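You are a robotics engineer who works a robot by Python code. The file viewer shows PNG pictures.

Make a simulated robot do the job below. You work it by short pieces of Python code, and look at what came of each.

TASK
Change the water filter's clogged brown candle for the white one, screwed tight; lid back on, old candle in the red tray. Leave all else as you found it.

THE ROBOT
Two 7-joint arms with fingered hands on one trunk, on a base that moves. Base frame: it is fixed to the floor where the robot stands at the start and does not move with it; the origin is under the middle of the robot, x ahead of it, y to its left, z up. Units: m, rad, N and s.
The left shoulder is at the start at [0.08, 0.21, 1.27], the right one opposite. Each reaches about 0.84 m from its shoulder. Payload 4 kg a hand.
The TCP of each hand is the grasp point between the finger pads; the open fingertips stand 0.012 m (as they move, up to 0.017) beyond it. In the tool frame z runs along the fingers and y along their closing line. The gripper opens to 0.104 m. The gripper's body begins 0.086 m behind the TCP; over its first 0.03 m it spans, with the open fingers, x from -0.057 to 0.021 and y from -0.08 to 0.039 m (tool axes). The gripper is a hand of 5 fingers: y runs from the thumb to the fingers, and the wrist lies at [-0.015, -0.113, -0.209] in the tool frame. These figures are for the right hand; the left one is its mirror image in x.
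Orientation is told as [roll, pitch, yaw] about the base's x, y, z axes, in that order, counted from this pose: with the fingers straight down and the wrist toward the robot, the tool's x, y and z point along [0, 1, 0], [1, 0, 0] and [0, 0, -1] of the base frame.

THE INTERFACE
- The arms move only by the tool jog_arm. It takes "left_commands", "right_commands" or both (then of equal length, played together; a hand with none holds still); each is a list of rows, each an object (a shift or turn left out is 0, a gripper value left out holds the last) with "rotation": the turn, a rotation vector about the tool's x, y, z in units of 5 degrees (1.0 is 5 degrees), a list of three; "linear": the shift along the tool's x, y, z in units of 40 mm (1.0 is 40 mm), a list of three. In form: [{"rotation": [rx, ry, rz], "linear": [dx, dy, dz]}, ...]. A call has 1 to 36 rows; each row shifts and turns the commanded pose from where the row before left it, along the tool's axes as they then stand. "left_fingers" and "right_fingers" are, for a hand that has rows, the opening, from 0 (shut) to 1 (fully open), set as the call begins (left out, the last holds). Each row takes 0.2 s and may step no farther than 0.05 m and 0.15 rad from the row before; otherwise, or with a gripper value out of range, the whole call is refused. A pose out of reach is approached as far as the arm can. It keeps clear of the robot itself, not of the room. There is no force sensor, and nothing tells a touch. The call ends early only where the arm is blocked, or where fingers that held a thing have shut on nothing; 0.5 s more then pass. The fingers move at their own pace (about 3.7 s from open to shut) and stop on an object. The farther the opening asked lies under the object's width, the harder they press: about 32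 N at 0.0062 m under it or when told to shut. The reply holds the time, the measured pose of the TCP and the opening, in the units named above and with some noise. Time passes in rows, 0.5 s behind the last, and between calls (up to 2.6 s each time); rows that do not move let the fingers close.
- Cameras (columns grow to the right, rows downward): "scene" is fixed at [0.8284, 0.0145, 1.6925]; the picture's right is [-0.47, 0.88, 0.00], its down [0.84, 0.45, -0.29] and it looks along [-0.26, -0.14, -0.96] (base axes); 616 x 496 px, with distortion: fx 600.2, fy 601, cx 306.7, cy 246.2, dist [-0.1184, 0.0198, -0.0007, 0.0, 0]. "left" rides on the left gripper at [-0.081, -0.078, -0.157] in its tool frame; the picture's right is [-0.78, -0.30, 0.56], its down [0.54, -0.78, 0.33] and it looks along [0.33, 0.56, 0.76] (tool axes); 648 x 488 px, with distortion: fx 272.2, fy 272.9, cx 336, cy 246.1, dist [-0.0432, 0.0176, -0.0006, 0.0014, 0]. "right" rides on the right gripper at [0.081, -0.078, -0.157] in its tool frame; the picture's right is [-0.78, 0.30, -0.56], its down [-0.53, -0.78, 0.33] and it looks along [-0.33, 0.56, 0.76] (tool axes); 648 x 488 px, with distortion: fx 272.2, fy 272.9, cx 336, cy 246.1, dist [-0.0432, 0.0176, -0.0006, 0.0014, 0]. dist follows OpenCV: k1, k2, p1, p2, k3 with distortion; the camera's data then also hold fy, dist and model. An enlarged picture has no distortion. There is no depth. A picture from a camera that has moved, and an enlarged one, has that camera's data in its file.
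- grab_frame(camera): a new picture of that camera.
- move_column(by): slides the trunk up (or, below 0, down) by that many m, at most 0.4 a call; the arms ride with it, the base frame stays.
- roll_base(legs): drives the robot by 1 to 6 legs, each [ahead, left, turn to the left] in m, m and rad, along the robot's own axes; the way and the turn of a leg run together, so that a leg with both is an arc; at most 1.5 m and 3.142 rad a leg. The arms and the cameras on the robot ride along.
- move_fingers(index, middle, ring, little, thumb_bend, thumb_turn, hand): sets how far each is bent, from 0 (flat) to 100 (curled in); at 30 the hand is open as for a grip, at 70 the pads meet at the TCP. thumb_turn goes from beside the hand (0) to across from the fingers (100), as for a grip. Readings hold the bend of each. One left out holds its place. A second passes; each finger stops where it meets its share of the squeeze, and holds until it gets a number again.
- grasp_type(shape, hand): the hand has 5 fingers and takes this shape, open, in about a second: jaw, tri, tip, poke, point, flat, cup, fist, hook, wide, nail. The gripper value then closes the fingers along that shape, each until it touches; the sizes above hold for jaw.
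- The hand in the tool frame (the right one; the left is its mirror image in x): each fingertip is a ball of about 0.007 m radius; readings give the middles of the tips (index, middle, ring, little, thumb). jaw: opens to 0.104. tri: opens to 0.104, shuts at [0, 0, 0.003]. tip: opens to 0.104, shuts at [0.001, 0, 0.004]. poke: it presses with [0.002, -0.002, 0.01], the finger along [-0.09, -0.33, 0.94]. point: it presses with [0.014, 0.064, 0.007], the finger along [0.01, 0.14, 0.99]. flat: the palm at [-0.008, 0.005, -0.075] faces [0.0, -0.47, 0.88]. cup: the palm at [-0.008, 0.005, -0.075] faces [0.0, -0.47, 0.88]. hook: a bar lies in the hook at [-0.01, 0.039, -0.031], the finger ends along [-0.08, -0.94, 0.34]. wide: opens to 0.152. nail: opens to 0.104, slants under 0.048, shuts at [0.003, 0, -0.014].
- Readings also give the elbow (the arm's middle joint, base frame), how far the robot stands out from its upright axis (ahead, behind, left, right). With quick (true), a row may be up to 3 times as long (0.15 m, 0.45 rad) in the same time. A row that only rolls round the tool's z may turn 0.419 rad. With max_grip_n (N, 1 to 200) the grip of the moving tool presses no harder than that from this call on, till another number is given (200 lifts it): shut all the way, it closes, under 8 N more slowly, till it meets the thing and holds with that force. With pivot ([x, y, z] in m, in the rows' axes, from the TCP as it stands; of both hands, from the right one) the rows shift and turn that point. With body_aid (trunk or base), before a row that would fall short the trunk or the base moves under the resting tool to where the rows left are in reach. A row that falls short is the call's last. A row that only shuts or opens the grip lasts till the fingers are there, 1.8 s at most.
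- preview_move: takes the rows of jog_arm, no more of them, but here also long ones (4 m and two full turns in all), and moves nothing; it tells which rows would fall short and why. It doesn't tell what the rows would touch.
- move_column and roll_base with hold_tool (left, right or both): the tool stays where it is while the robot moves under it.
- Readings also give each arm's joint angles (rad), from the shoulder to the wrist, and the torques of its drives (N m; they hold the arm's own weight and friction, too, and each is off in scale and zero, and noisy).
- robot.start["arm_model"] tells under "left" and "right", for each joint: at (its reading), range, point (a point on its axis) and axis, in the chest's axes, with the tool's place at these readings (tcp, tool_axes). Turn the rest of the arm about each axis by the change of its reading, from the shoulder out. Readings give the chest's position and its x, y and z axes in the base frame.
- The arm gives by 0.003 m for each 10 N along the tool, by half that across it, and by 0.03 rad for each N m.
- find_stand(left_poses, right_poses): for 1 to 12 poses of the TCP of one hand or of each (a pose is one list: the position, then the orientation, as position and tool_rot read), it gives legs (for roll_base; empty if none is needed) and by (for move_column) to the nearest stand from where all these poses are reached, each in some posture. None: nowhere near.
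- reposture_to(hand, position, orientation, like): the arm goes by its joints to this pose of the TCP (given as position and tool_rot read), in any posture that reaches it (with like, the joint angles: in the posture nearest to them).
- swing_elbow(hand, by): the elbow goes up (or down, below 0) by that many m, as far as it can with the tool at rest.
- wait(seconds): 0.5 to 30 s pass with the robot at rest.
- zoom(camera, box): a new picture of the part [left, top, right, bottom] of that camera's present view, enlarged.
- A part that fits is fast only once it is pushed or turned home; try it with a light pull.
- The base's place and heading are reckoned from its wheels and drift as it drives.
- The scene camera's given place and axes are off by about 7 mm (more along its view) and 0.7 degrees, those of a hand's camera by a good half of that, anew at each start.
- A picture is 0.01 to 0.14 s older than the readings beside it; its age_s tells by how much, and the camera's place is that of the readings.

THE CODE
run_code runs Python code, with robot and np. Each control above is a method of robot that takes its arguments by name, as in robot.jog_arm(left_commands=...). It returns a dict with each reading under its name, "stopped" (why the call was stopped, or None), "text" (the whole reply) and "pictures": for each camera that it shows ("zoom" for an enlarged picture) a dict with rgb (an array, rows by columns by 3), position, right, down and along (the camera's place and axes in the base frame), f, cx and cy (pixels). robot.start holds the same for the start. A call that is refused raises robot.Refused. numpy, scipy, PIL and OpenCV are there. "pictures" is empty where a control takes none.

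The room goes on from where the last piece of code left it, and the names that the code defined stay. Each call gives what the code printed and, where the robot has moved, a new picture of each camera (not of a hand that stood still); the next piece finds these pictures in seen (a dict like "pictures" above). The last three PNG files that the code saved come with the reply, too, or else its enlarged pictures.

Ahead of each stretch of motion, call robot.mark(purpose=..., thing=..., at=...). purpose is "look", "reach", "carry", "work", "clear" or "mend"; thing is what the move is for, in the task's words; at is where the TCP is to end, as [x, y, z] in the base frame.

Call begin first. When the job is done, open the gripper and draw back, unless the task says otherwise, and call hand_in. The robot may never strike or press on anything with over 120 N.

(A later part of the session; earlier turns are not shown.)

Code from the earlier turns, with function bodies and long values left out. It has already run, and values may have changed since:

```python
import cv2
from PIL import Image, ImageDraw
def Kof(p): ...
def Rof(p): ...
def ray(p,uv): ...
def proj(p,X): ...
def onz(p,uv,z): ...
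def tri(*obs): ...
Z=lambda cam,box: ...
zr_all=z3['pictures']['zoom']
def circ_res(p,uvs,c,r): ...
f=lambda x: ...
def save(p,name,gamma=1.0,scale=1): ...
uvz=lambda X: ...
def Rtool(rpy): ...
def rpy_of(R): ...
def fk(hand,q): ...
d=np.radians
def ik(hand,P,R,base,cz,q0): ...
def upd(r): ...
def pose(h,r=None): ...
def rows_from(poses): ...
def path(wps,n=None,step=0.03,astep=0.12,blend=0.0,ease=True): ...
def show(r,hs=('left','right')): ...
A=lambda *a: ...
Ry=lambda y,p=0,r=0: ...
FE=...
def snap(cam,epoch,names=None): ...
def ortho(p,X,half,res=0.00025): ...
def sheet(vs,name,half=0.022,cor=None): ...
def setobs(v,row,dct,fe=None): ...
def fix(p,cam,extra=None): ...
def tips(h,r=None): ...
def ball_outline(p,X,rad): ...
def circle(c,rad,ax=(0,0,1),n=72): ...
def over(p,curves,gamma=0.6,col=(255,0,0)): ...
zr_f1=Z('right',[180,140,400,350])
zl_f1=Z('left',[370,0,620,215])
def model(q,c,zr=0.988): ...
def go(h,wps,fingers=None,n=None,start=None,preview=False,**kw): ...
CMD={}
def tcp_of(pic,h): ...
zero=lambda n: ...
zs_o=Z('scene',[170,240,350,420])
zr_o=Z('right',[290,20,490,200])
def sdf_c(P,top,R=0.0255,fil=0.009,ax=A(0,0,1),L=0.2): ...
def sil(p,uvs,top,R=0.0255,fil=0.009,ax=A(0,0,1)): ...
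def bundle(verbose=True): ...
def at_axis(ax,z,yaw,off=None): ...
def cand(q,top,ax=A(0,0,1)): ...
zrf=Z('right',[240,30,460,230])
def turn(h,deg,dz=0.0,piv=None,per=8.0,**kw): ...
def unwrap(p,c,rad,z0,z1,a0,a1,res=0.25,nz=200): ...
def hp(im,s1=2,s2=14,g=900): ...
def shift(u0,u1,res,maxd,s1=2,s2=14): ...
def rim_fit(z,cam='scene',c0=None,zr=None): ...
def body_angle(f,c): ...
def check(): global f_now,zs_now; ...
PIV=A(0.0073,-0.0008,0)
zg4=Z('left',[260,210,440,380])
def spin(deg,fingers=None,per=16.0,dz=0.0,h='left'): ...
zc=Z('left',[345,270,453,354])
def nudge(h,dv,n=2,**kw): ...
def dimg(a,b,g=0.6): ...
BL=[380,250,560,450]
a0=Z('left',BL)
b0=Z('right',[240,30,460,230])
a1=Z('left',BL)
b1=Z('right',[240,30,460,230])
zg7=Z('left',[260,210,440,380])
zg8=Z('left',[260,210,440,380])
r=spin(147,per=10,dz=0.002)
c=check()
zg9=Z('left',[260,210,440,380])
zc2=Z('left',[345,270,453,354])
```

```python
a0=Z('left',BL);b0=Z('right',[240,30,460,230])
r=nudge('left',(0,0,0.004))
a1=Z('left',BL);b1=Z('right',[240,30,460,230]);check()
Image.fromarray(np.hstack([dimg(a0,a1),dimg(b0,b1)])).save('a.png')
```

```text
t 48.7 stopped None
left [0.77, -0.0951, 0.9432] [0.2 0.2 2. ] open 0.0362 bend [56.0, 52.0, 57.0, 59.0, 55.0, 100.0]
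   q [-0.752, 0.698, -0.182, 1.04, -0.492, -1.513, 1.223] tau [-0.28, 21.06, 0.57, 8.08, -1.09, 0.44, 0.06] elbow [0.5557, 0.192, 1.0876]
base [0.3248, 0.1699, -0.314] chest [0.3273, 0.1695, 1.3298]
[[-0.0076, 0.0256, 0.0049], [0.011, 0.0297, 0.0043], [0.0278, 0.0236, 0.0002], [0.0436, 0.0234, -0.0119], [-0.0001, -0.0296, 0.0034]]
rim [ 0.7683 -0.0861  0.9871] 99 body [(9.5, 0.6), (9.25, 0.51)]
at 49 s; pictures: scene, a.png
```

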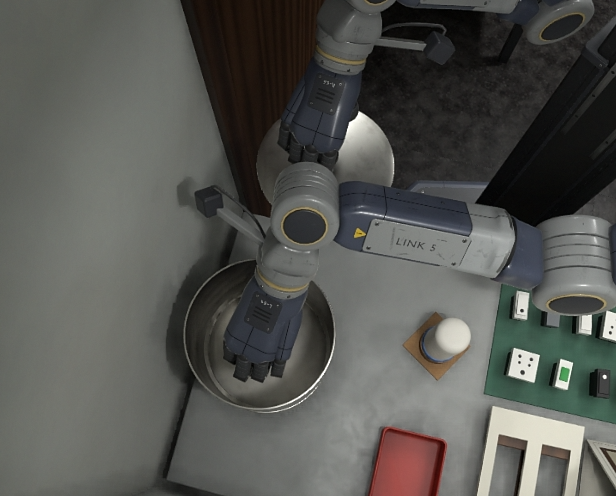

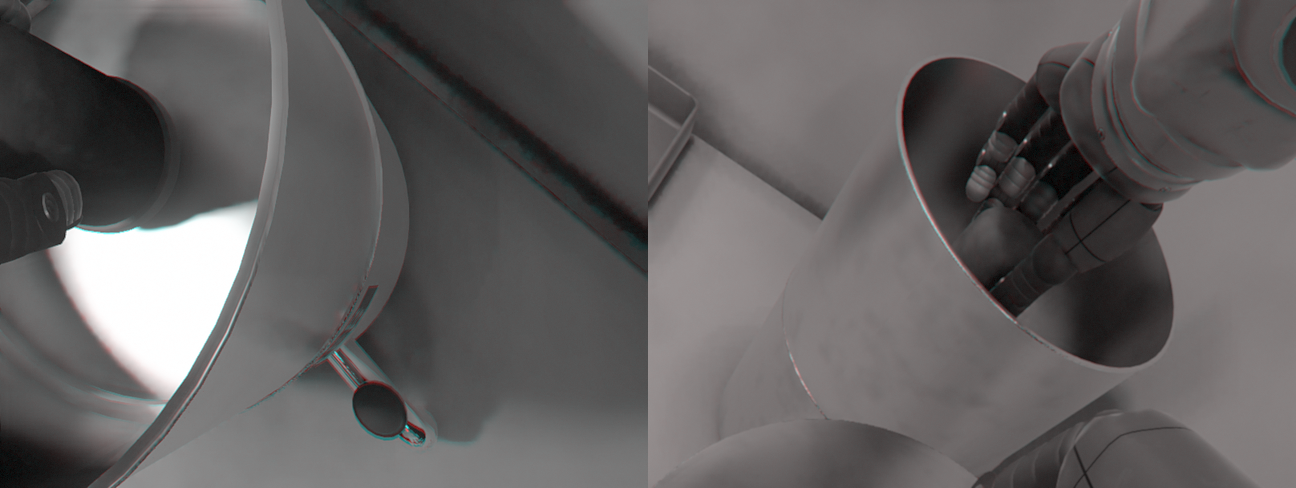

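```python
robot.mark(purpose='work',thing='old brown candle',at=at_axis(c,0.944,-145,PIV)[0].tolist())
r=upd(robot.jog_arm(left_commands=zero(1),left_fingers=0.65));show(r,('left',));c=check()
if r['left_opening']>0.062:
    r=spin(-147,dz=-0.005);c=check();print('hand axis',CMD['left'][0]+CMD['left'][1]@PIV)
zg10=Z('left',[260,210,440,380]);Image.fromarray(dimg(zg7,zg10)).save('a.png')
```

```text
t 50.2 stopped None
left [0.7681, -0.0959, 0.9468] [0.1 0.1 2. ] open 0.0659 bend [44.0, 44.0, 44.0, 44.0, 46.0, 99.0]
   q [-0.752, 0.702, -0.18, 1.042, -0.492, -1.517, 1.222] tau [0.55, 17.32, 0.95, 5.25, -0.71, 0.56, 0.12] elbow [0.5535, 0.1928, 1.0854]
base [0.3247, 0.1699, -0.314] chest [0.3266, 0.1699, 1.3298]
rim [ 0.7682 -0.0866  0.9871] 99 body [(9.75, 0.6), (9.5, 0.52)]
t 53.0 stopped None
left [0.7627, -0.082, 0.9421] [   0.1   -0.1 -145. ] open 0.0659 bend [44.0, 44.0, 44.0, 44.0, 46.0, 99.0]
   q [-0.365, 1.033, -0.326, 0.468, 0.922, -1.578, -1.737] tau [0.29, 21.22, 2.21, 4.65, 0.75, 0.04, 0.13] elbow [0.6622, 0.1988, 1.1608]
base [0.3247, 0.1699, -0.314] chest [0.3271, 0.1703, 1.3298]
cmd [ 0.765  -0.0814  0.943 ] [   0.    0. -145.]
[[-0.0057, 0.0412, 0.0044], [0.0125, 0.041, 0.004], [0.0276, 0.0416, 0.0003], [0.0427, 0.0428, -0.0124], [0.0007, -0.042, 0.0018]]
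rim [ 0.7683 -0.0865  0.9871] 75 body [(10.0, 0.91), (9.5, 0.52)]
hand axis [ 0.7698 -0.0869  0.943 ]
at 53 s; pictures: scene, left, a.png
```

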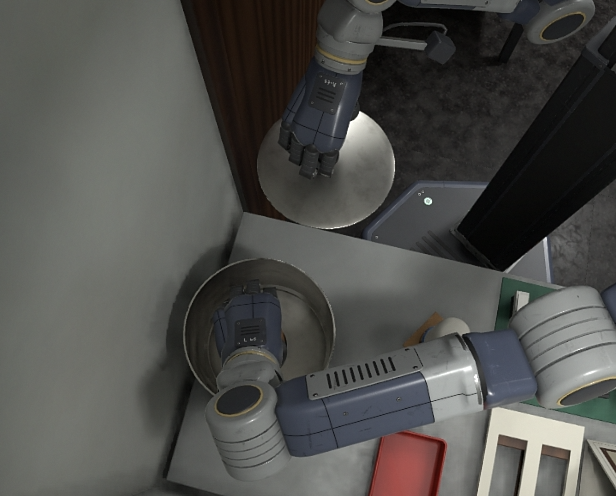

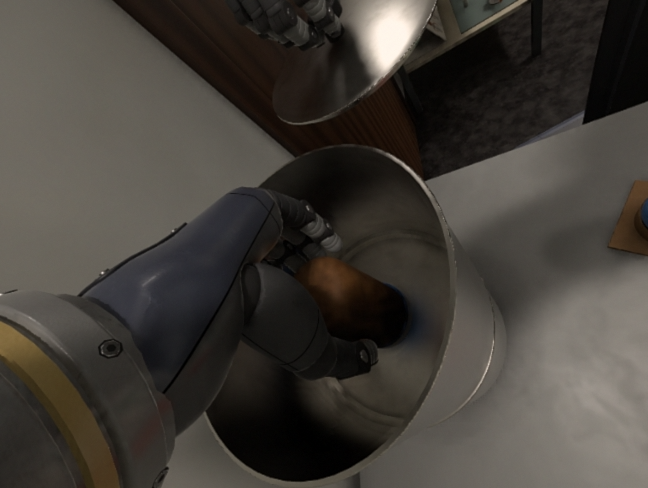

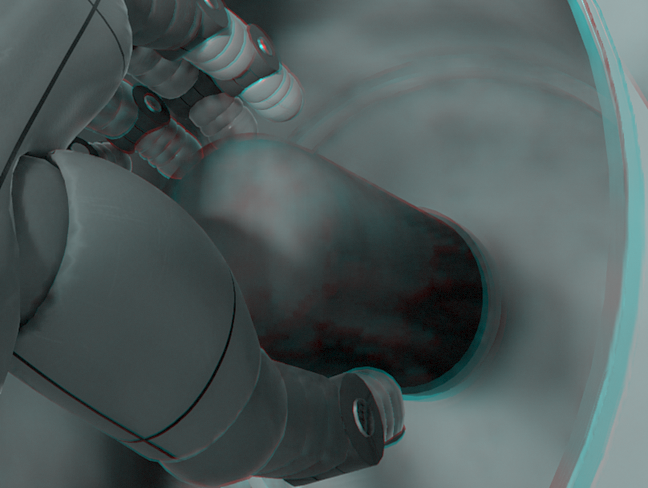

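```python
robot.mark(purpose='work',thing='old brown candle',at=at_axis(c,0.9475,2,PIV)[0].tolist())
r=upd(robot.jog_arm(left_commands=zero(1),left_fingers=0.27));show(r,('left',));print(r['left_fingertips'])
zg11=Z('left',[260,210,440,380])
r=spin(147,per=10,dz=0.0045);c=check()
zg12=Z('left',[260,210,440,380]);a2=Z('left',BL)
Image.fromarray(np.hstack([over(zg11,[]),over(zg12,[])])).save('b.png');Image.fromarray(dimg(a1,a2)).save('a.png')
```

```text
t 54.3 stopped None
left [0.7635, -0.0808, 0.9418] [   0.1   -0.1 -144.8] open 0.0378 bend [55.0, 52.0, 57.0, 58.0, 55.0, 100.0]
   q [-0.363, 1.033, -0.326, 0.468, 0.92, -1.578, -1.737] tau [-0.91, 20.37, 2.11, 4.88, 1.17, 0.12, 0.15] elbow [0.6618, 0.1981, 1.1597]
base [0.3248, 0.1699, -0.314] chest [0.3267, 0.1703, 1.3284]
[[-0.0065, 0.027, 0.004], [0.0108, 0.0311, 0.004], [0.0279, 0.0248, 0.0007], [0.0431, 0.0253, -0.0123], [-0.0014, -0.0278, 0.0034]]
t 58.0 stopped None
left [0.7693, -0.0941, 0.9435] [-0.2  0.1  2.2] open 0.0361 bend [55.0, 52.0, 57.0, 59.0, 55.0, 100.0]
   q [-0.745, 0.695, -0.188, 1.047, -0.487, -1.513, 1.23] tau [0.78, 22.31, 0.82, 8.58, -1.37, 1.02, 0.1] elbow [0.5552, 0.1944, 1.0889]
base [0.3247, 0.1699, -0.314] chest [0.3264, 0.1694, 1.3299]
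cmd [ 0.7709 -0.0942  0.9475] [0. 0. 2.]
[[-0.0065, 0.027, 0.004], [0.0108, 0.0311, 0.004], [0.0284, 0.0248, 0.0], [0.0425, 0.0239, -0.0121], [0.0006, -0.0277, 0.0037]]
rim [ 0.7688 -0.085   0.9871] 96 body [(1.75, 0.25), (-3.0, 0.38)]
at 58 s; pictures: scene, left, b.png, a.png
```

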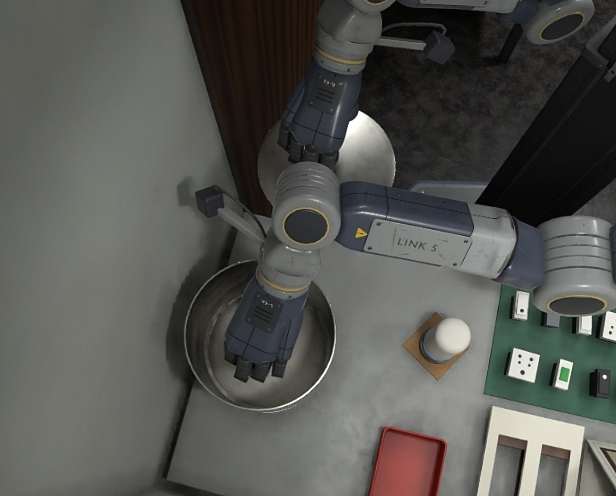

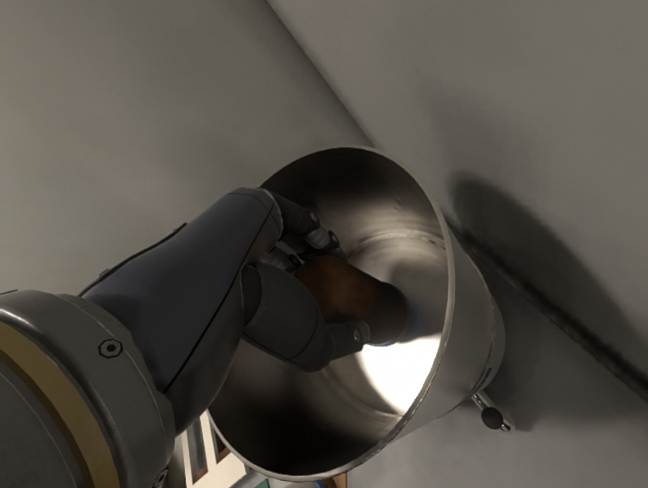

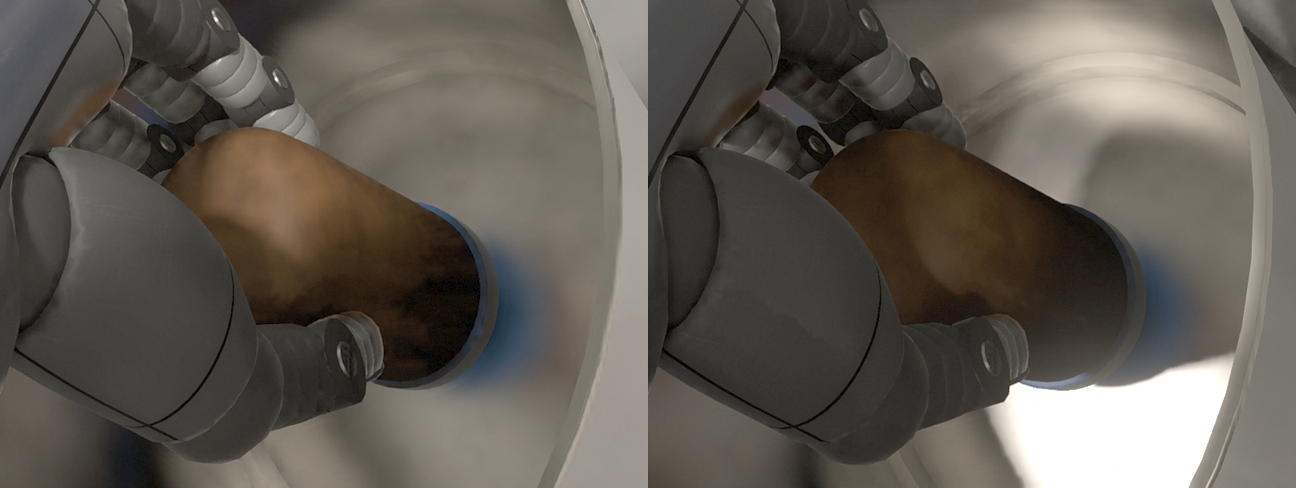

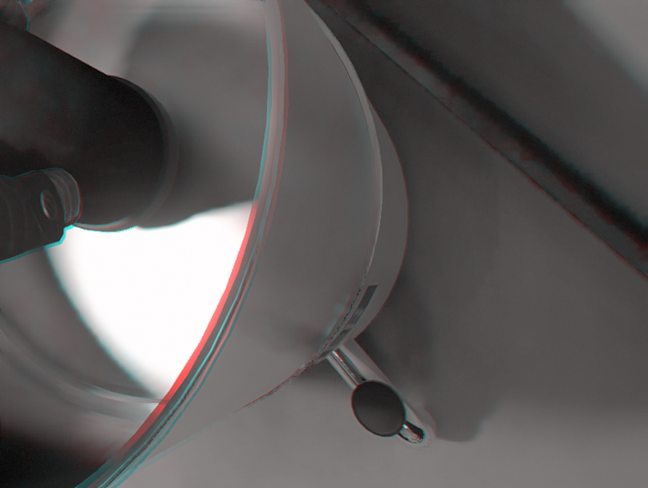

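```python
def polar(p,c,z,r0=0.034,r1=0.078,res=0.5,nr=60):
    aa,rr=np.meshgrid(d(np.arange(0,360,res)),np.linspace(r0,r1,nr))
    Pn=np.stack([c[0]+rr*np.cos(aa),c[1]+rr*np.sin(aa),np.full_like(aa,z)],-1)
    uv=proj(p,Pn.reshape(-1,3)).reshape(*aa.shape,2).astype(np.float32)
    return cv2.remap(p['rgb'],uv[...,0],uv[...,1],cv2.INTER_LINEAR)
C0=FE['rim']
p0=hp(polar(fix(zs_o,'scene'),C0,0.855),1.5,10,1500);p1=hp(polar(fix(zs_now,'scene'),c,0.855),1.5,10,1500)
zfl=Z('left',[200,140,520,488]);p2=hp(polar(fix(zfl,'left'),c,0.855),1.5,10,1500)
rows=[p0,p1,p2]
zrw=Z('right',[240,30,460,230])
for p,cam,cc in((zl_f1,'left',C0),(zr_all,'right',C0-A(0.0046,0.005,0)),(zrf,'right',C0),(zrw,'right',c)):
    rows.append(hp(unwrap(fix(p,cam),cc,0.09,0.862,0.98,0,360,res=0.5,nz=130),1,8,1200))
Image.fromarray(cv2.resize(np.vstack(rows),None,fx=1.8,fy=1.5)).save('a.png')
print('tap now',tri((fix(a2,'left'),(378,408)),)[0] if 0 else '')
tp=tri((fix(zl_f1,'left'),(1172-648,310)),(fix(zr_f1,'right'),(212,443)));print(tp,np.degrees(np.arctan2(*(tp[0]-C0)[1::-1])))
t2=onz(fix(a2,'left'),(377,408),tp[0][2]);print(t2,np.degrees(np.arctan2(*(t2-c)[1::-1])))
```

```text
tap now 
(array([ 0.6609, -0.1192,  0.7783]), [0.0003, 0.0003]) -164.5637974180148
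[ 0.6641 -0.1204  0.7783] -161.33494368474067
at 58 s; pictures: a.png
```

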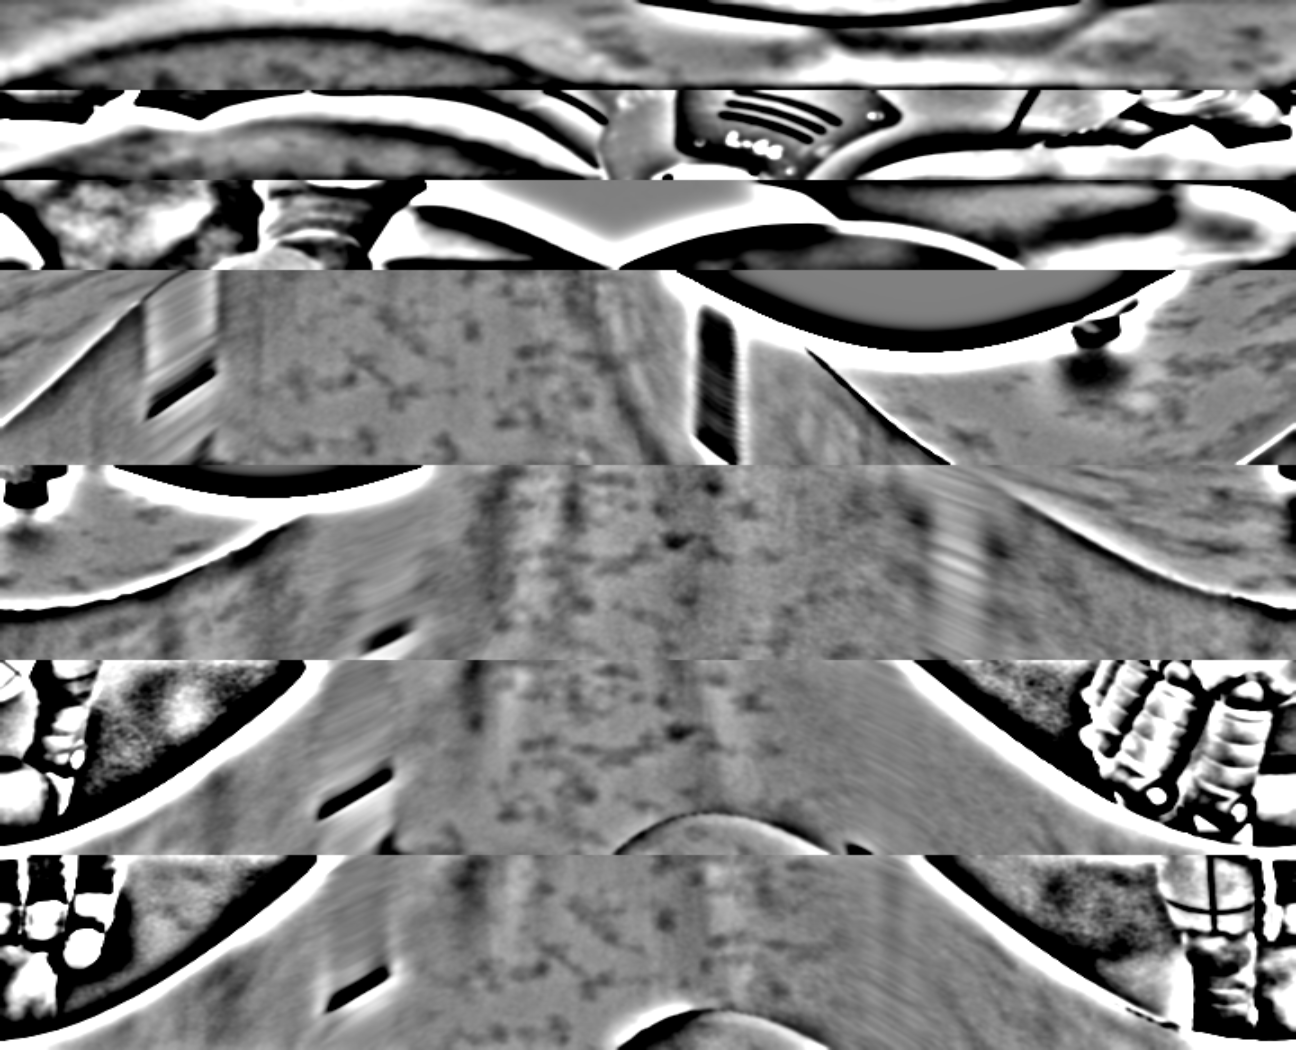

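```python
def wall_tex(p,cam,cc): return hp(unwrap(fix(p,cam),cc,0.09,0.862,0.98,0,360,res=0.5,nz=130),1,8,1200).astype(np.float32)
TEX=np.full((130,720),128,np.float32)
TEX[:,140:300]=wall_tex(zl_f1,'left',C0)[:,140:300];TEX[:,300:490]=wall_tex(zr_all,'right',C0-A(0.0046,0.005,0))[:,300:490]
TEX[:92,300:385]=wall_tex(zrf,'right',C0)[:92,300:385]
def body_angle(f,c):
    u=wall_tex(f,'right',c)[10:92,290:410]
    m=cv2.matchTemplate(TEX[:104],u,cv2.TM_CCOEFF_NORMED);m[:,:90]=0;m[:,420:]=0;_,mx,_,loc=cv2.minMaxLoc(m);return (290-loc[0])*0.5,loc[1]-10,round(mx,2)
def check():
    global zs_now,f_now
    zs_now=Z('scene',[170,240,350,420]);c,n=rim_fit(zs_now);f_now=Z('right',[240,30,460,230]);print('rim',c,n,'upper chamber',body_angle(f_now,c));return c
print(body_angle(zrf,C0),body_angle(b1,c),body_angle(zrw,c))
robot.mark(purpose='work',thing='old brown candle',at=at_axis(c,0.944,-145,PIV)[0].tolist())
r=upd(robot.jog_arm(left_commands=zero(1),left_fingers=0.65));show(r,('left',));c=check()
if r['left_opening']>0.062:
    r=spin(-147,dz=-0.004);c=check();print('hand axis',CMD['left'][0]+CMD['left'][1]@PIV)
zg13=Z('left',[260,210,440,380]);Image.fromarray(dimg(zg10,zg13)).save('a.png')
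```

```text
(0.0, 0, 0.83) (10.5, -3, 0.59) (53.0, -3, 0.65)
t 59.3 stopped None
left [0.7684, -0.0941, 0.9467] [-0.2  0.1  2. ] open 0.0678 bend [44.0, 44.0, 44.0, 44.0, 44.0, 99.0]
   q [-0.744, 0.698, -0.188, 1.049, -0.485, -1.515, 1.222] tau [0.47, 17.0, 0.9, 5.55, -0.7, 0.49, 0.1] elbow [0.5576, 0.1947, 1.09]
base [0.3247, 0.1699, -0.314] chest [0.3258, 0.1704, 1.3293]
rim [ 0.7683 -0.0856  0.9871] 99 upper chamber (53.0, -3, 0.66)
t 61.8 stopped None
left [0.7621, -0.0807, 0.9426] [   0.    -0.1 -145.1] open 0.0678 bend [44.0, 44.0, 44.0, 44.0, 44.0, 99.0]
   q [-0.365, 1.037, -0.335, 0.464, 0.929, -1.58, -1.735] tau [0.61, 20.33, 1.99, 5.28, 0.71, 0.01, 0.16] elbow [0.6606, 0.1974, 1.1606]
base [0.3247, 0.1699, -0.314] chest [0.3263, 0.17, 1.3304]
cmd [ 0.765  -0.0814  0.9435] [   0.    0. -145.]
[[-0.0057, 0.0407, 0.0036], [0.0108, 0.0409, 0.0041], [0.0271, 0.0406, -0.0003], [0.0434, 0.0431, -0.0137], [-0.0002, -0.0422, 0.0032]]
rim [ 0.7684 -0.0855  0.9871] 72 upper chamber (53.0, -4, 0.66)
hand axis [ 0.7698 -0.0869  0.9435]
at 62 s; pictures: scene, left, a.png
```

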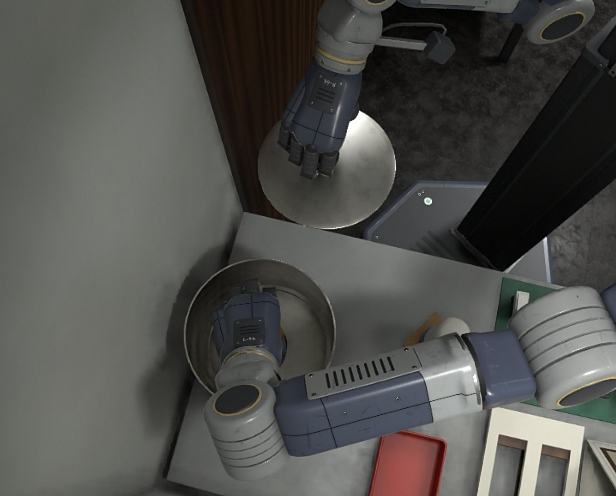

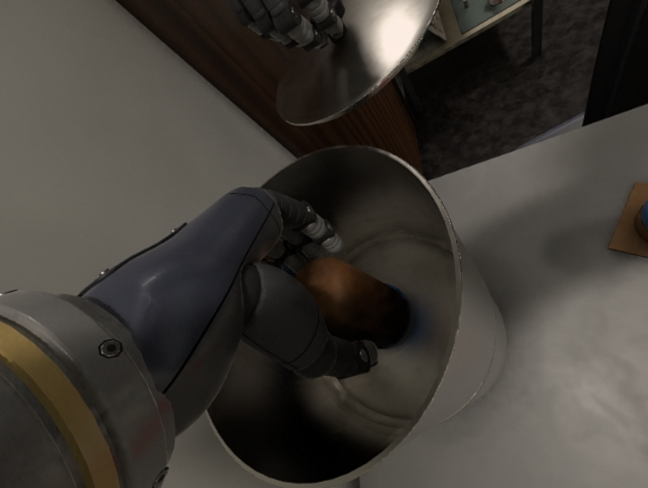

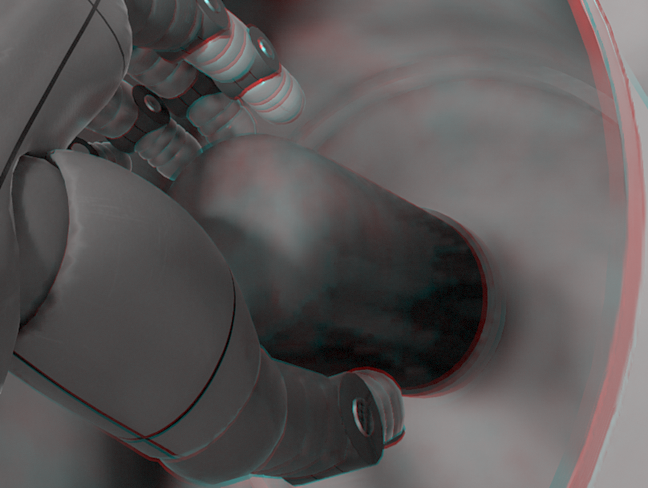

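```python
robot.mark(purpose='work',thing='old brown candle',at=at_axis(c,0.945,2,PIV)[0].tolist())
r=upd(robot.jog_arm(left_commands=zero(1),left_fingers=0.27));show(r,('left',));print(r['left_fingertips'])
zg14=Z('left',[260,210,440,380])
r=spin(147,per=10,dz=0.0012);c=check()
zg15=Z('left',[260,210,440,380]);a0=Z('left',BL)
Image.fromarray(np.hstack([over(zg14,[]),over(zg15,[])])).save('b.png');Image.fromarray(dimg(a2,a0)).save('a.png')
```

```text
t 63.1 stopped None
left [0.7646, -0.0808, 0.9419] [   0.     0.1 -144.8] open 0.0378 bend [55.0, 52.0, 57.0, 58.0, 55.0, 100.0]
   q [-0.363, 1.035, -0.335, 0.469, 0.925, -1.578, -1.731] tau [-0.83, 19.91, 2.15, 5.42, 1.23, -0.14, 0.21] elbow [0.6657, 0.1951, 1.1597]
base [0.3248, 0.1699, -0.314] chest [0.3267, 0.1705, 1.3304]
[[-0.0064, 0.0262, 0.0043], [0.0105, 0.0305, 0.0039], [0.0275, 0.0239, 0.001], [0.0432, 0.0248, -0.012], [-0.0004, -0.0293, 0.0034]]
t 66.7 stopped None
left [0.7683, -0.0945, 0.943] [0.1 0.1 2.3] open 0.0362 bend [55.0, 52.0, 58.0, 58.0, 55.0, 100.0]
   q [-0.744, 0.702, -0.195, 1.033, -0.485, -1.515, 1.234] tau [1.06, 20.16, 1.27, 6.57, -1.4, 0.58, 0.18] elbow [0.5583, 0.1925, 1.0877]
base [0.3248, 0.1699, -0.314] chest [0.3258, 0.1697, 1.3304]
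cmd [ 0.7709 -0.0942  0.9447] [0. 0. 2.]
[[-0.007, 0.027, 0.0038], [0.0111, 0.0299, 0.0037], [0.0284, 0.0229, 0.0006], [0.0432, 0.0248, -0.012], [-0.0004, -0.0293, 0.0034]]
rim [ 0.7682 -0.087   0.9871] 104 upper chamber (53.0, -3, 0.65)
at 67 s; pictures: scene, left, b.png, a.png
```

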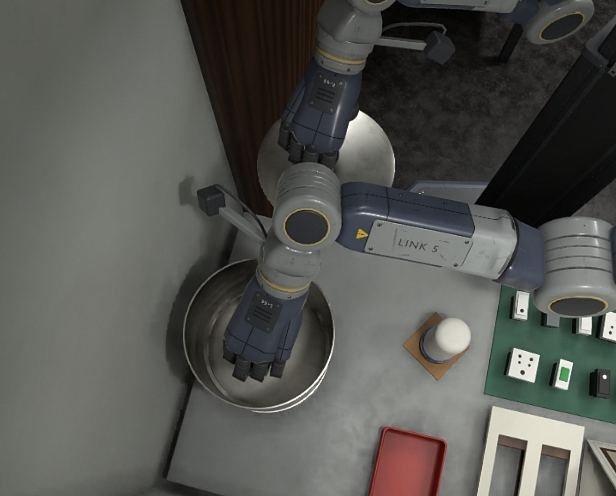

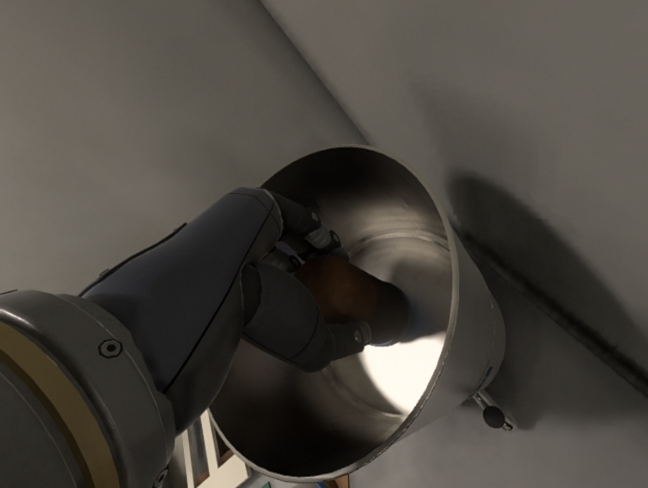

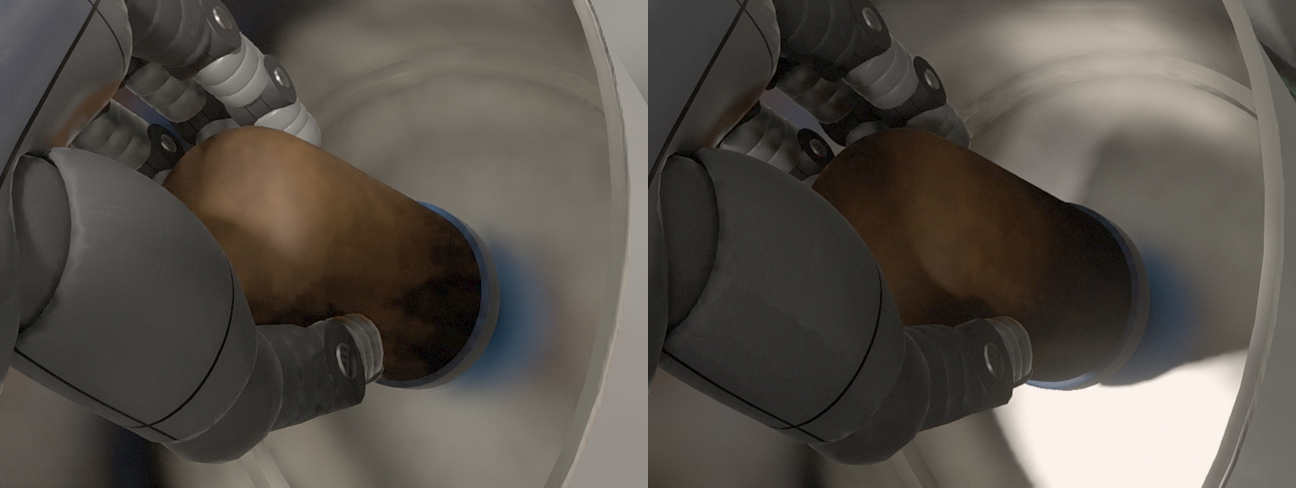

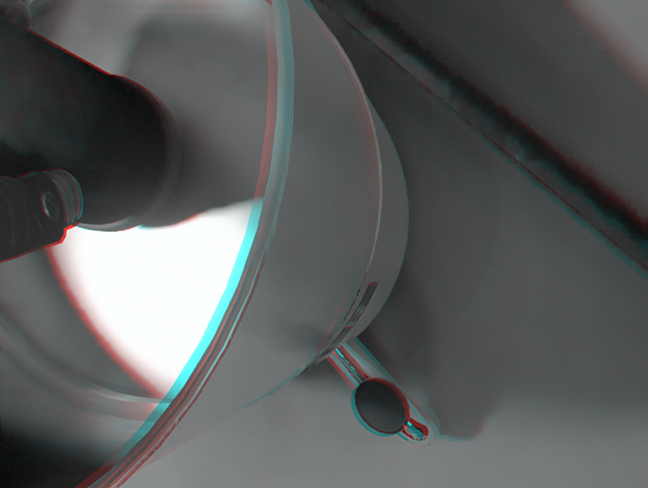

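```python
b0=Z('right',[240,30,460,230])
r=nudge('left',(0,0,0.0035))
a1=Z('left',BL);b1=Z('right',[240,30,460,230]);check()
Image.fromarray(np.hstack([dimg(a0,a1),dimg(b0,b1)])).save('a.png')
```

```text
t 67.5 stopped None
left [0.7704, -0.0959, 0.9452] [-0.2  0.1  2.2] open 0.0361 bend [55.0, 52.0, 58.0, 58.0, 55.0, 100.0]
   q [-0.744, 0.7, -0.195, 1.042, -0.485, -1.515, 1.232] tau [0.93, 22.58, 0.68, 8.44, -1.53, 0.95, 0.15] elbow [0.5583, 0.1925, 1.0877]
base [0.3248, 0.1699, -0.314] chest [0.3267, 0.1697, 1.3303]
[[-0.007, 0.027, 0.0038], [0.0111, 0.0299, 0.0037], [0.0284, 0.0229, 0.0006], [0.0432, 0.0248, -0.012], [-0.0004, -0.0293, 0.0034]]
rim [ 0.7688 -0.0869  0.9871] 97 upper chamber (53.0, -2, 0.64)
at 68 s; pictures: scene, a.png
```

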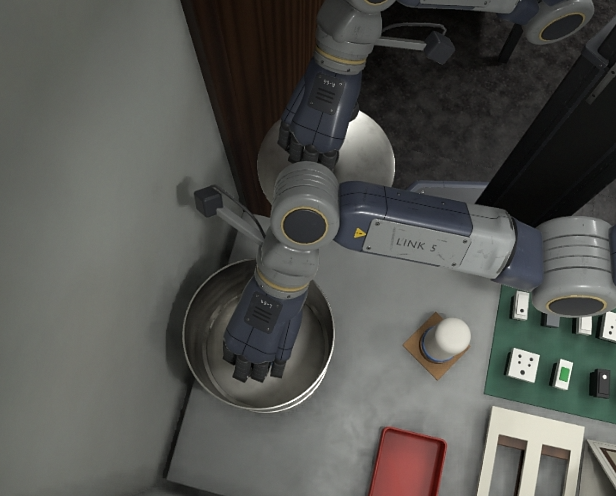

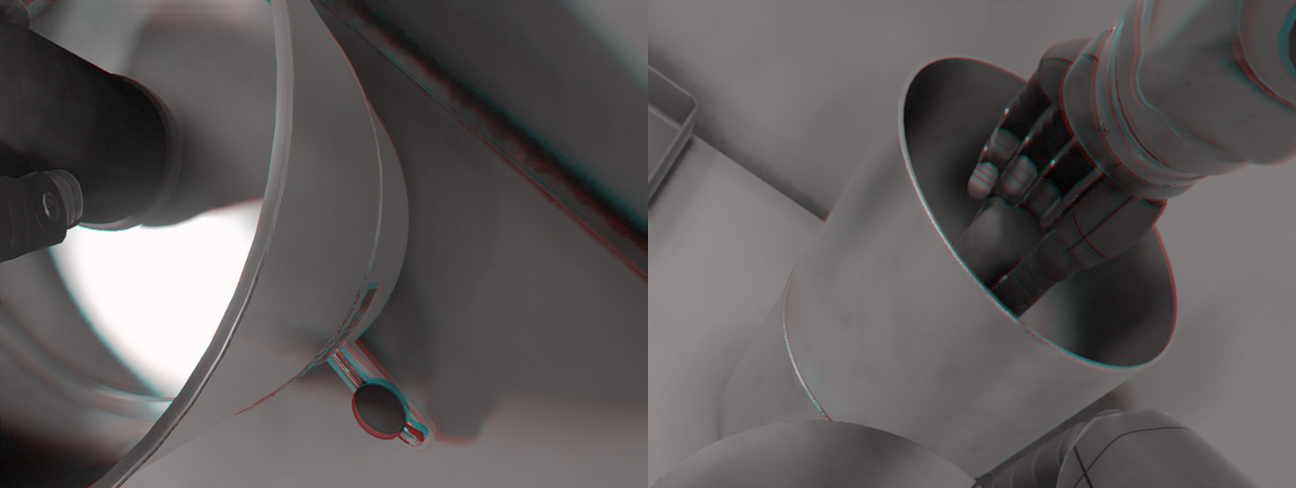

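```python
def side(p,cam,c,half=0.1,z0=0.92,z1=1.06,res=0.00025):
    q=fix(p,cam);w=A(c[0],c[1],0)-A(*q['position'][:2],0);w/=np.linalg.norm(w);s=A(w[1],-w[0],0)
    aa,zz=np.meshgrid(np.arange(-half,half,res),np.arange(z1,z0,-res))
    Pn=np.stack([c[0]+aa*s[0],c[1]+aa*s[1],zz],-1);uv=proj(q,Pn.reshape(-1,3)).reshape(*aa.shape,2).astype(np.float32)
    im=cv2.remap(p['rgb'],uv[...,0],uv[...,1],cv2.INTER_CUBIC);im=(255*(im/255.)**0.5).astype(np.uint8)
    for z in np.arange(np.ceil(z0*100)/100,z1,0.01):
        y=int(round((z1-z)/res));im[y,::6]=(255,0,0);cv2.putText(im,'%.2f'%z,(0,y),0,0.4,(255,255,0))
    im[::6,im.shape[1]//2]=(255,0,0)
    return im
def samepose(p,ref):
    q=dict(p)
    for k in('position','right','down','along'):q[k]=ref[k]
    return q
Image.fromarray(np.hstack([side(samepose(p,zr_o),'right',C0,half=0.04,z0=0.9,z1=1.04) for p in(zr_o,zrf,zrw,b0)])).save('a.png')
Image.fromarray(np.hstack([over(p,[])[100:440,150:] for p in(zg4,zg10,zg13)])).save('b.png')
```

```text
Traceback (most recent call last):
  File "code43", line 15, in <module>
    Image.fromarray(np.hstack([side(samepose(p,zr_o),'right',C0,half=0.04,z0=0.9,z1=1.04) for p in(zr_o,zrf,zrw,b0)])).save('a.png')
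                               ~~~~^^^^^^^^^^^^^^^^^^^^^^^^^^^^^^^^^^^^^^^^^^^^^^^^^^^^^^
  File "code43", line 8, in side
    y=int(round((z1-z)/res));im[y,::6]=(255,0,0);cv2.putText(im,'%.2f'%z,(0,y),0,0.4,(255,255,0))
                             ~~^^^^^^^
IndexError: index 560 is out of bounds for axis 0 with size 560
at 68 s; pictures: none, as the robot has not moved
```

```python
def side(p,cam,c,half=0.1,z0=0.92,z1=1.06,res=0.00025,noise=None):
    q=fix(p,cam,noise);w=A(c[0],c[1],0)-A(*q['position'][:2],0);w/=np.linalg.norm(w);s=A(w[1],-w[0],0)
    aa,zz=np.meshgrid(np.arange(-half,half,res),np.arange(z1,z0,-res))
    Pn=np.stack([c[0]+aa*s[0],c[1]+aa*s[1],zz],-1);uv=proj(q,Pn.reshape(-1,3)).reshape(*aa.shape,2).astype(np.float32)
    im=cv2.remap(p['rgb'],uv[...,0],uv[...,1],cv2.INTER_CUBIC);im=(255*(im/255.)**0.5).astype(np.uint8)
    for z in np.arange(np.ceil(z0*100)/100,z1,0.01):
        y=min(im.shape[0]-1,int(round((z1-z)/res)));im[y,::6]=(255,0,0);cv2.putText(im,'%.2f'%z,(0,y),0,0.4,(255,255,0))
    im[::6,im.shape[1]//2]=(255,0,0)
    return im
Image.fromarray(np.hstack([side(samepose(p,zr_o),'right',C0,half=0.04,z0=0.9,z1=1.06) for p in(zr_o,zrf,zrw,b0)])).save('a.png')
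Image.fromarray(np.hstack([over(p,[])[100:440,150:] for p in(zg4,zg10,zg13)])).save('b.png')
```

```text
at 68 s; pictures: a.png, b.png
```

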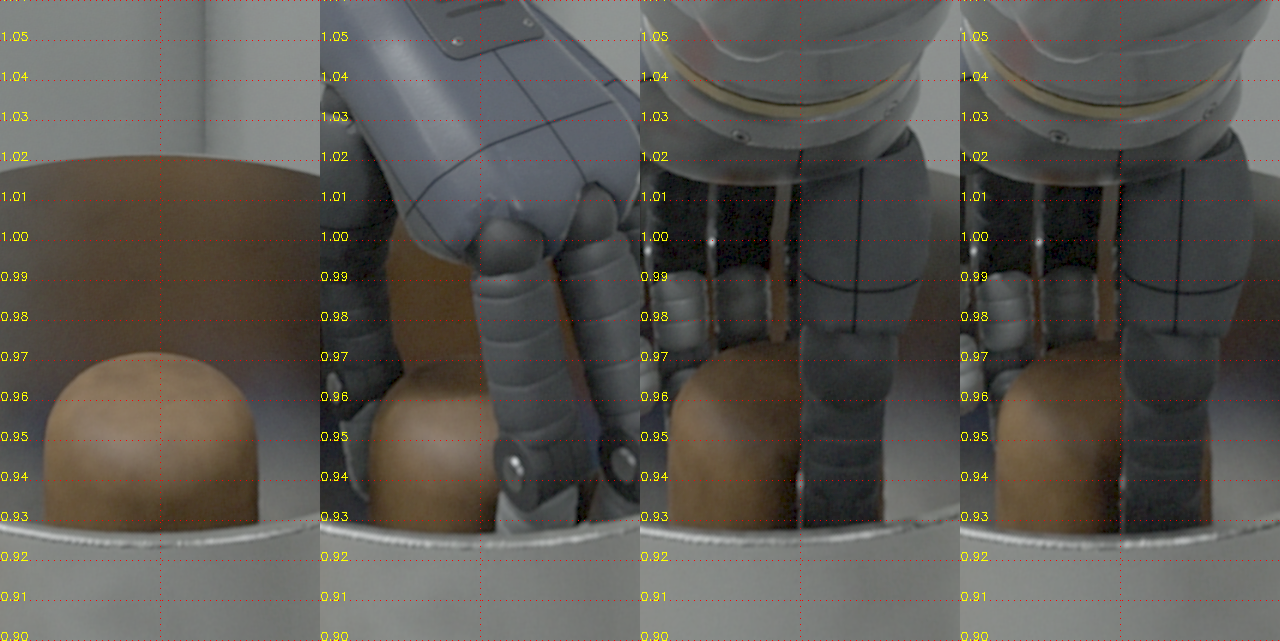

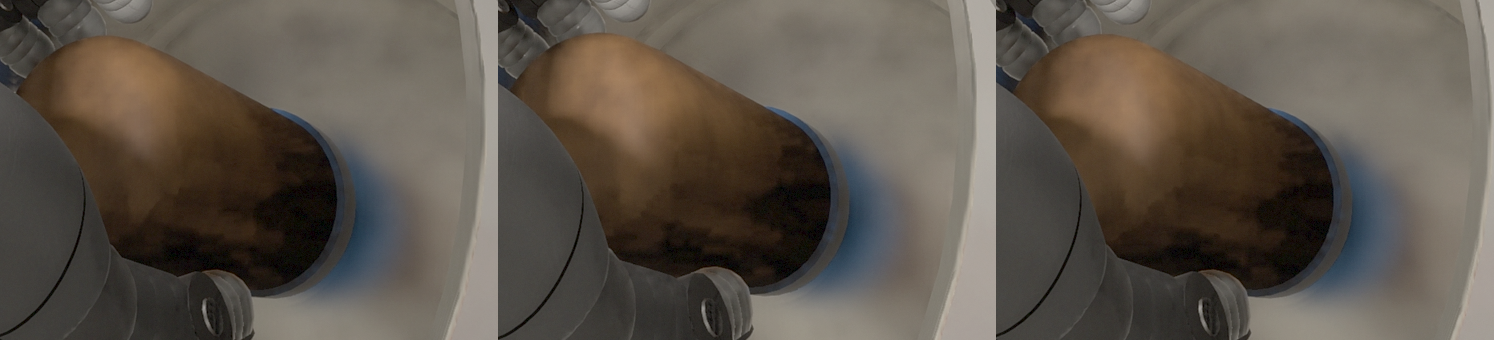

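```python
robot.mark(purpose='work',thing='old brown candle',at=at_axis(c,0.944,-145,PIV)[0].tolist())
r=upd(robot.jog_arm(left_commands=zero(1),left_fingers=0.65))
assert r['left_opening']>0.062
r=spin(-147,dz=-0.004);c=check()
robot.mark(purpose='work',thing='old brown candle',at=at_axis(c,0.945,2,PIV)[0].tolist())
r=upd(robot.jog_arm(left_commands=zero(1),left_fingers=0.27));print(r['left_fingertips'])
r=spin(147,per=11,dz=0.0005);c=check()
a0=Z('left',BL);b0=Z('right',[240,30,460,230])
r=nudge('left',(0,0,0.0035))
a1=Z('left',BL);b1=Z('right',[240,30,460,230]);check()
Image.fromarray(np.hstack([dimg(a0,a1),dimg(b0,b1)])).save('a.png')
Image.fromarray(np.hstack([side(samepose(p,zr_o),'right',C0,half=0.04,z0=0.91,z1=1.0) for p in(zr_o,b0,b1)])).save('b.png')
```

```text
t 71.6 stopped None
left [0.7624, -0.0838, 0.9432] [   0.1   -0.3 -145. ] open 0.0674 bend [44.0, 44.0, 44.0, 44.0, 45.0, 99.0]
   q [-0.365, 1.038, -0.337, 0.463, 0.934, -1.578, -1.733] tau [1.31, 20.41, 2.04, 5.03, 0.69, -0.13, 0.16] elbow [0.6647, 0.1954, 1.1611]
base [0.3247, 0.1699, -0.314] chest [0.3272, 0.1704, 1.3294]
cmd [ 0.765  -0.0814  0.9442] [   0.    0. -145.]
[[-0.0054, 0.0412, 0.0044], [0.0108, 0.0408, 0.0036], [0.0285, 0.0416, 0.0007], [0.0425, 0.0435, -0.0125], [-0.0004, -0.0418, 0.0028]]
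rim [ 0.7687 -0.0867  0.9871] 75 upper chamber (53.0, -3, 0.66)
[[-0.007, 0.0257, 0.0036], [0.0104, 0.0302, 0.0035], [0.0276, 0.0252, 0.0012], [0.0438, 0.0246, -0.012], [-0.0005, -0.0278, 0.0021]]
t 76.3 stopped None
left [0.7688, -0.0948, 0.944] [-0.1  0.1  2.3] open 0.0359 bend [56.0, 52.0, 58.0, 59.0, 55.0, 100.0]
   q [-0.74, 0.702, -0.199, 1.037, -0.482, -1.513, 1.236] tau [0.22, 15.11, 1.31, 3.84, -0.51, -0.42, 0.06] elbow [0.5584, 0.1932, 1.0884]
base [0.3248, 0.1699, -0.314] chest [0.3253, 0.1701, 1.3307]
cmd [ 0.7709 -0.0942  0.9447] [0. 0. 2.]
[[-0.007, 0.0257, 0.0036], [0.0104, 0.0302, 0.0035], [0.0286, 0.0235, 0.0012], [0.0438, 0.0246, -0.012], [-0.0007, -0.0295, 0.0028]]
rim [ 0.7692 -0.0858  0.9871] 95 upper chamber (54.0, -3, 0.62)
t 76.8 stopped None
left [0.7688, -0.0946, 0.9443] [0.  0.2 2.5] open 0.0359 bend [56.0, 52.0, 58.0, 59.0, 55.0, 100.0]
   q [-0.738, 0.703, -0.197, 1.035, -0.478, -1.517, 1.232] tau [0.94, 19.48, 0.91, 6.8, -1.01, 0.24, 0.02] elbow [0.5595, 0.1925, 1.0901]
base [0.3247, 0.1699, -0.314] chest [0.3255, 0.1702, 1.3306]
[[-0.007, 0.0257, 0.0036], [0.0104, 0.0302, 0.0035], [0.0286, 0.0235, 0.0012], [0.0438, 0.0246, -0.012], [-0.0007, -0.0295, 0.0028]]
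rim [ 0.769  -0.0856  0.9871] 96 upper chamber (54.0, -3, 0.63)
at 77 s; pictures: scene, a.png, b.png
```

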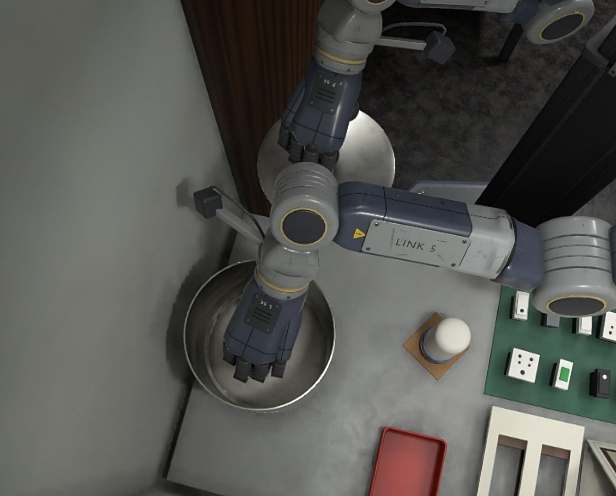

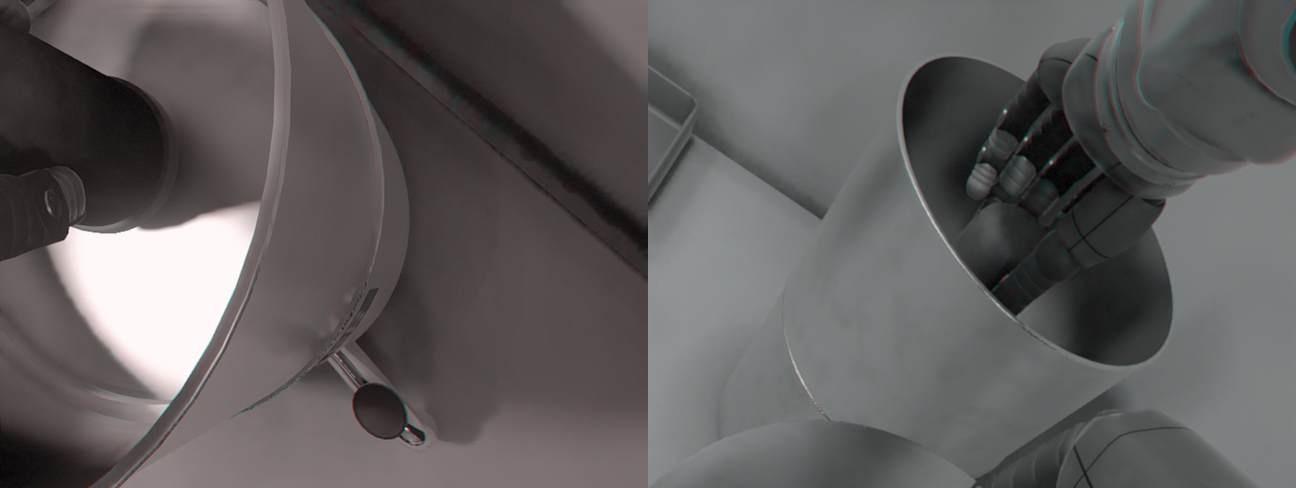

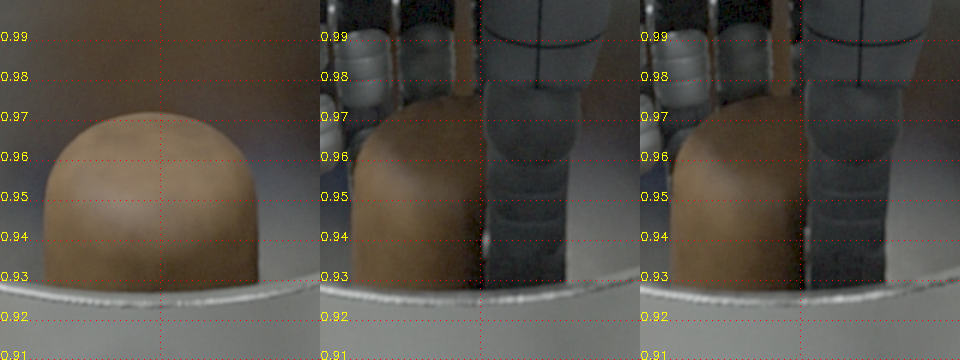

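```python
r=nudge('left',(0,0,0.003))
a2=Z('left',BL);b2=Z('right',[240,30,460,230]);check()
Image.fromarray(np.hstack([dimg(a1,a2),dimg(b1,b2)])).save('a.png')
Image.fromarray(np.hstack([side(samepose(p,zr_o),'right',C0,half=0.04,z0=0.91,z1=1.0) for p in(zr_o,b1,b2)])).save('b.png')
```

```text
t 77.7 stopped None
left [0.769, -0.0958, 0.9461] [-0.1  0.2  2.3] open 0.0356 bend [56.0, 52.0, 58.0, 59.0, 55.0, 100.0]
   q [-0.74, 0.702, -0.199, 1.045, -0.48, -1.522, 1.229] tau [0.28, 23.73, 0.59, 8.51, -1.46, 0.83, 0.2] elbow [0.5572, 0.1934, 1.0878]
base [0.3247, 0.1699, -0.314] chest [0.3263, 0.1701, 1.331]
[[-0.007, 0.0257, 0.0036], [0.0104, 0.0302, 0.0035], [0.0277, 0.024, 0.0014], [0.0438, 0.0246, -0.012], [-0.0007, -0.0295, 0.0028]]
rim [ 0.7683 -0.0851  0.9871] 91 upper chamber (54.0, -2, 0.63)
at 78 s; pictures: scene, a.png, b.png
```

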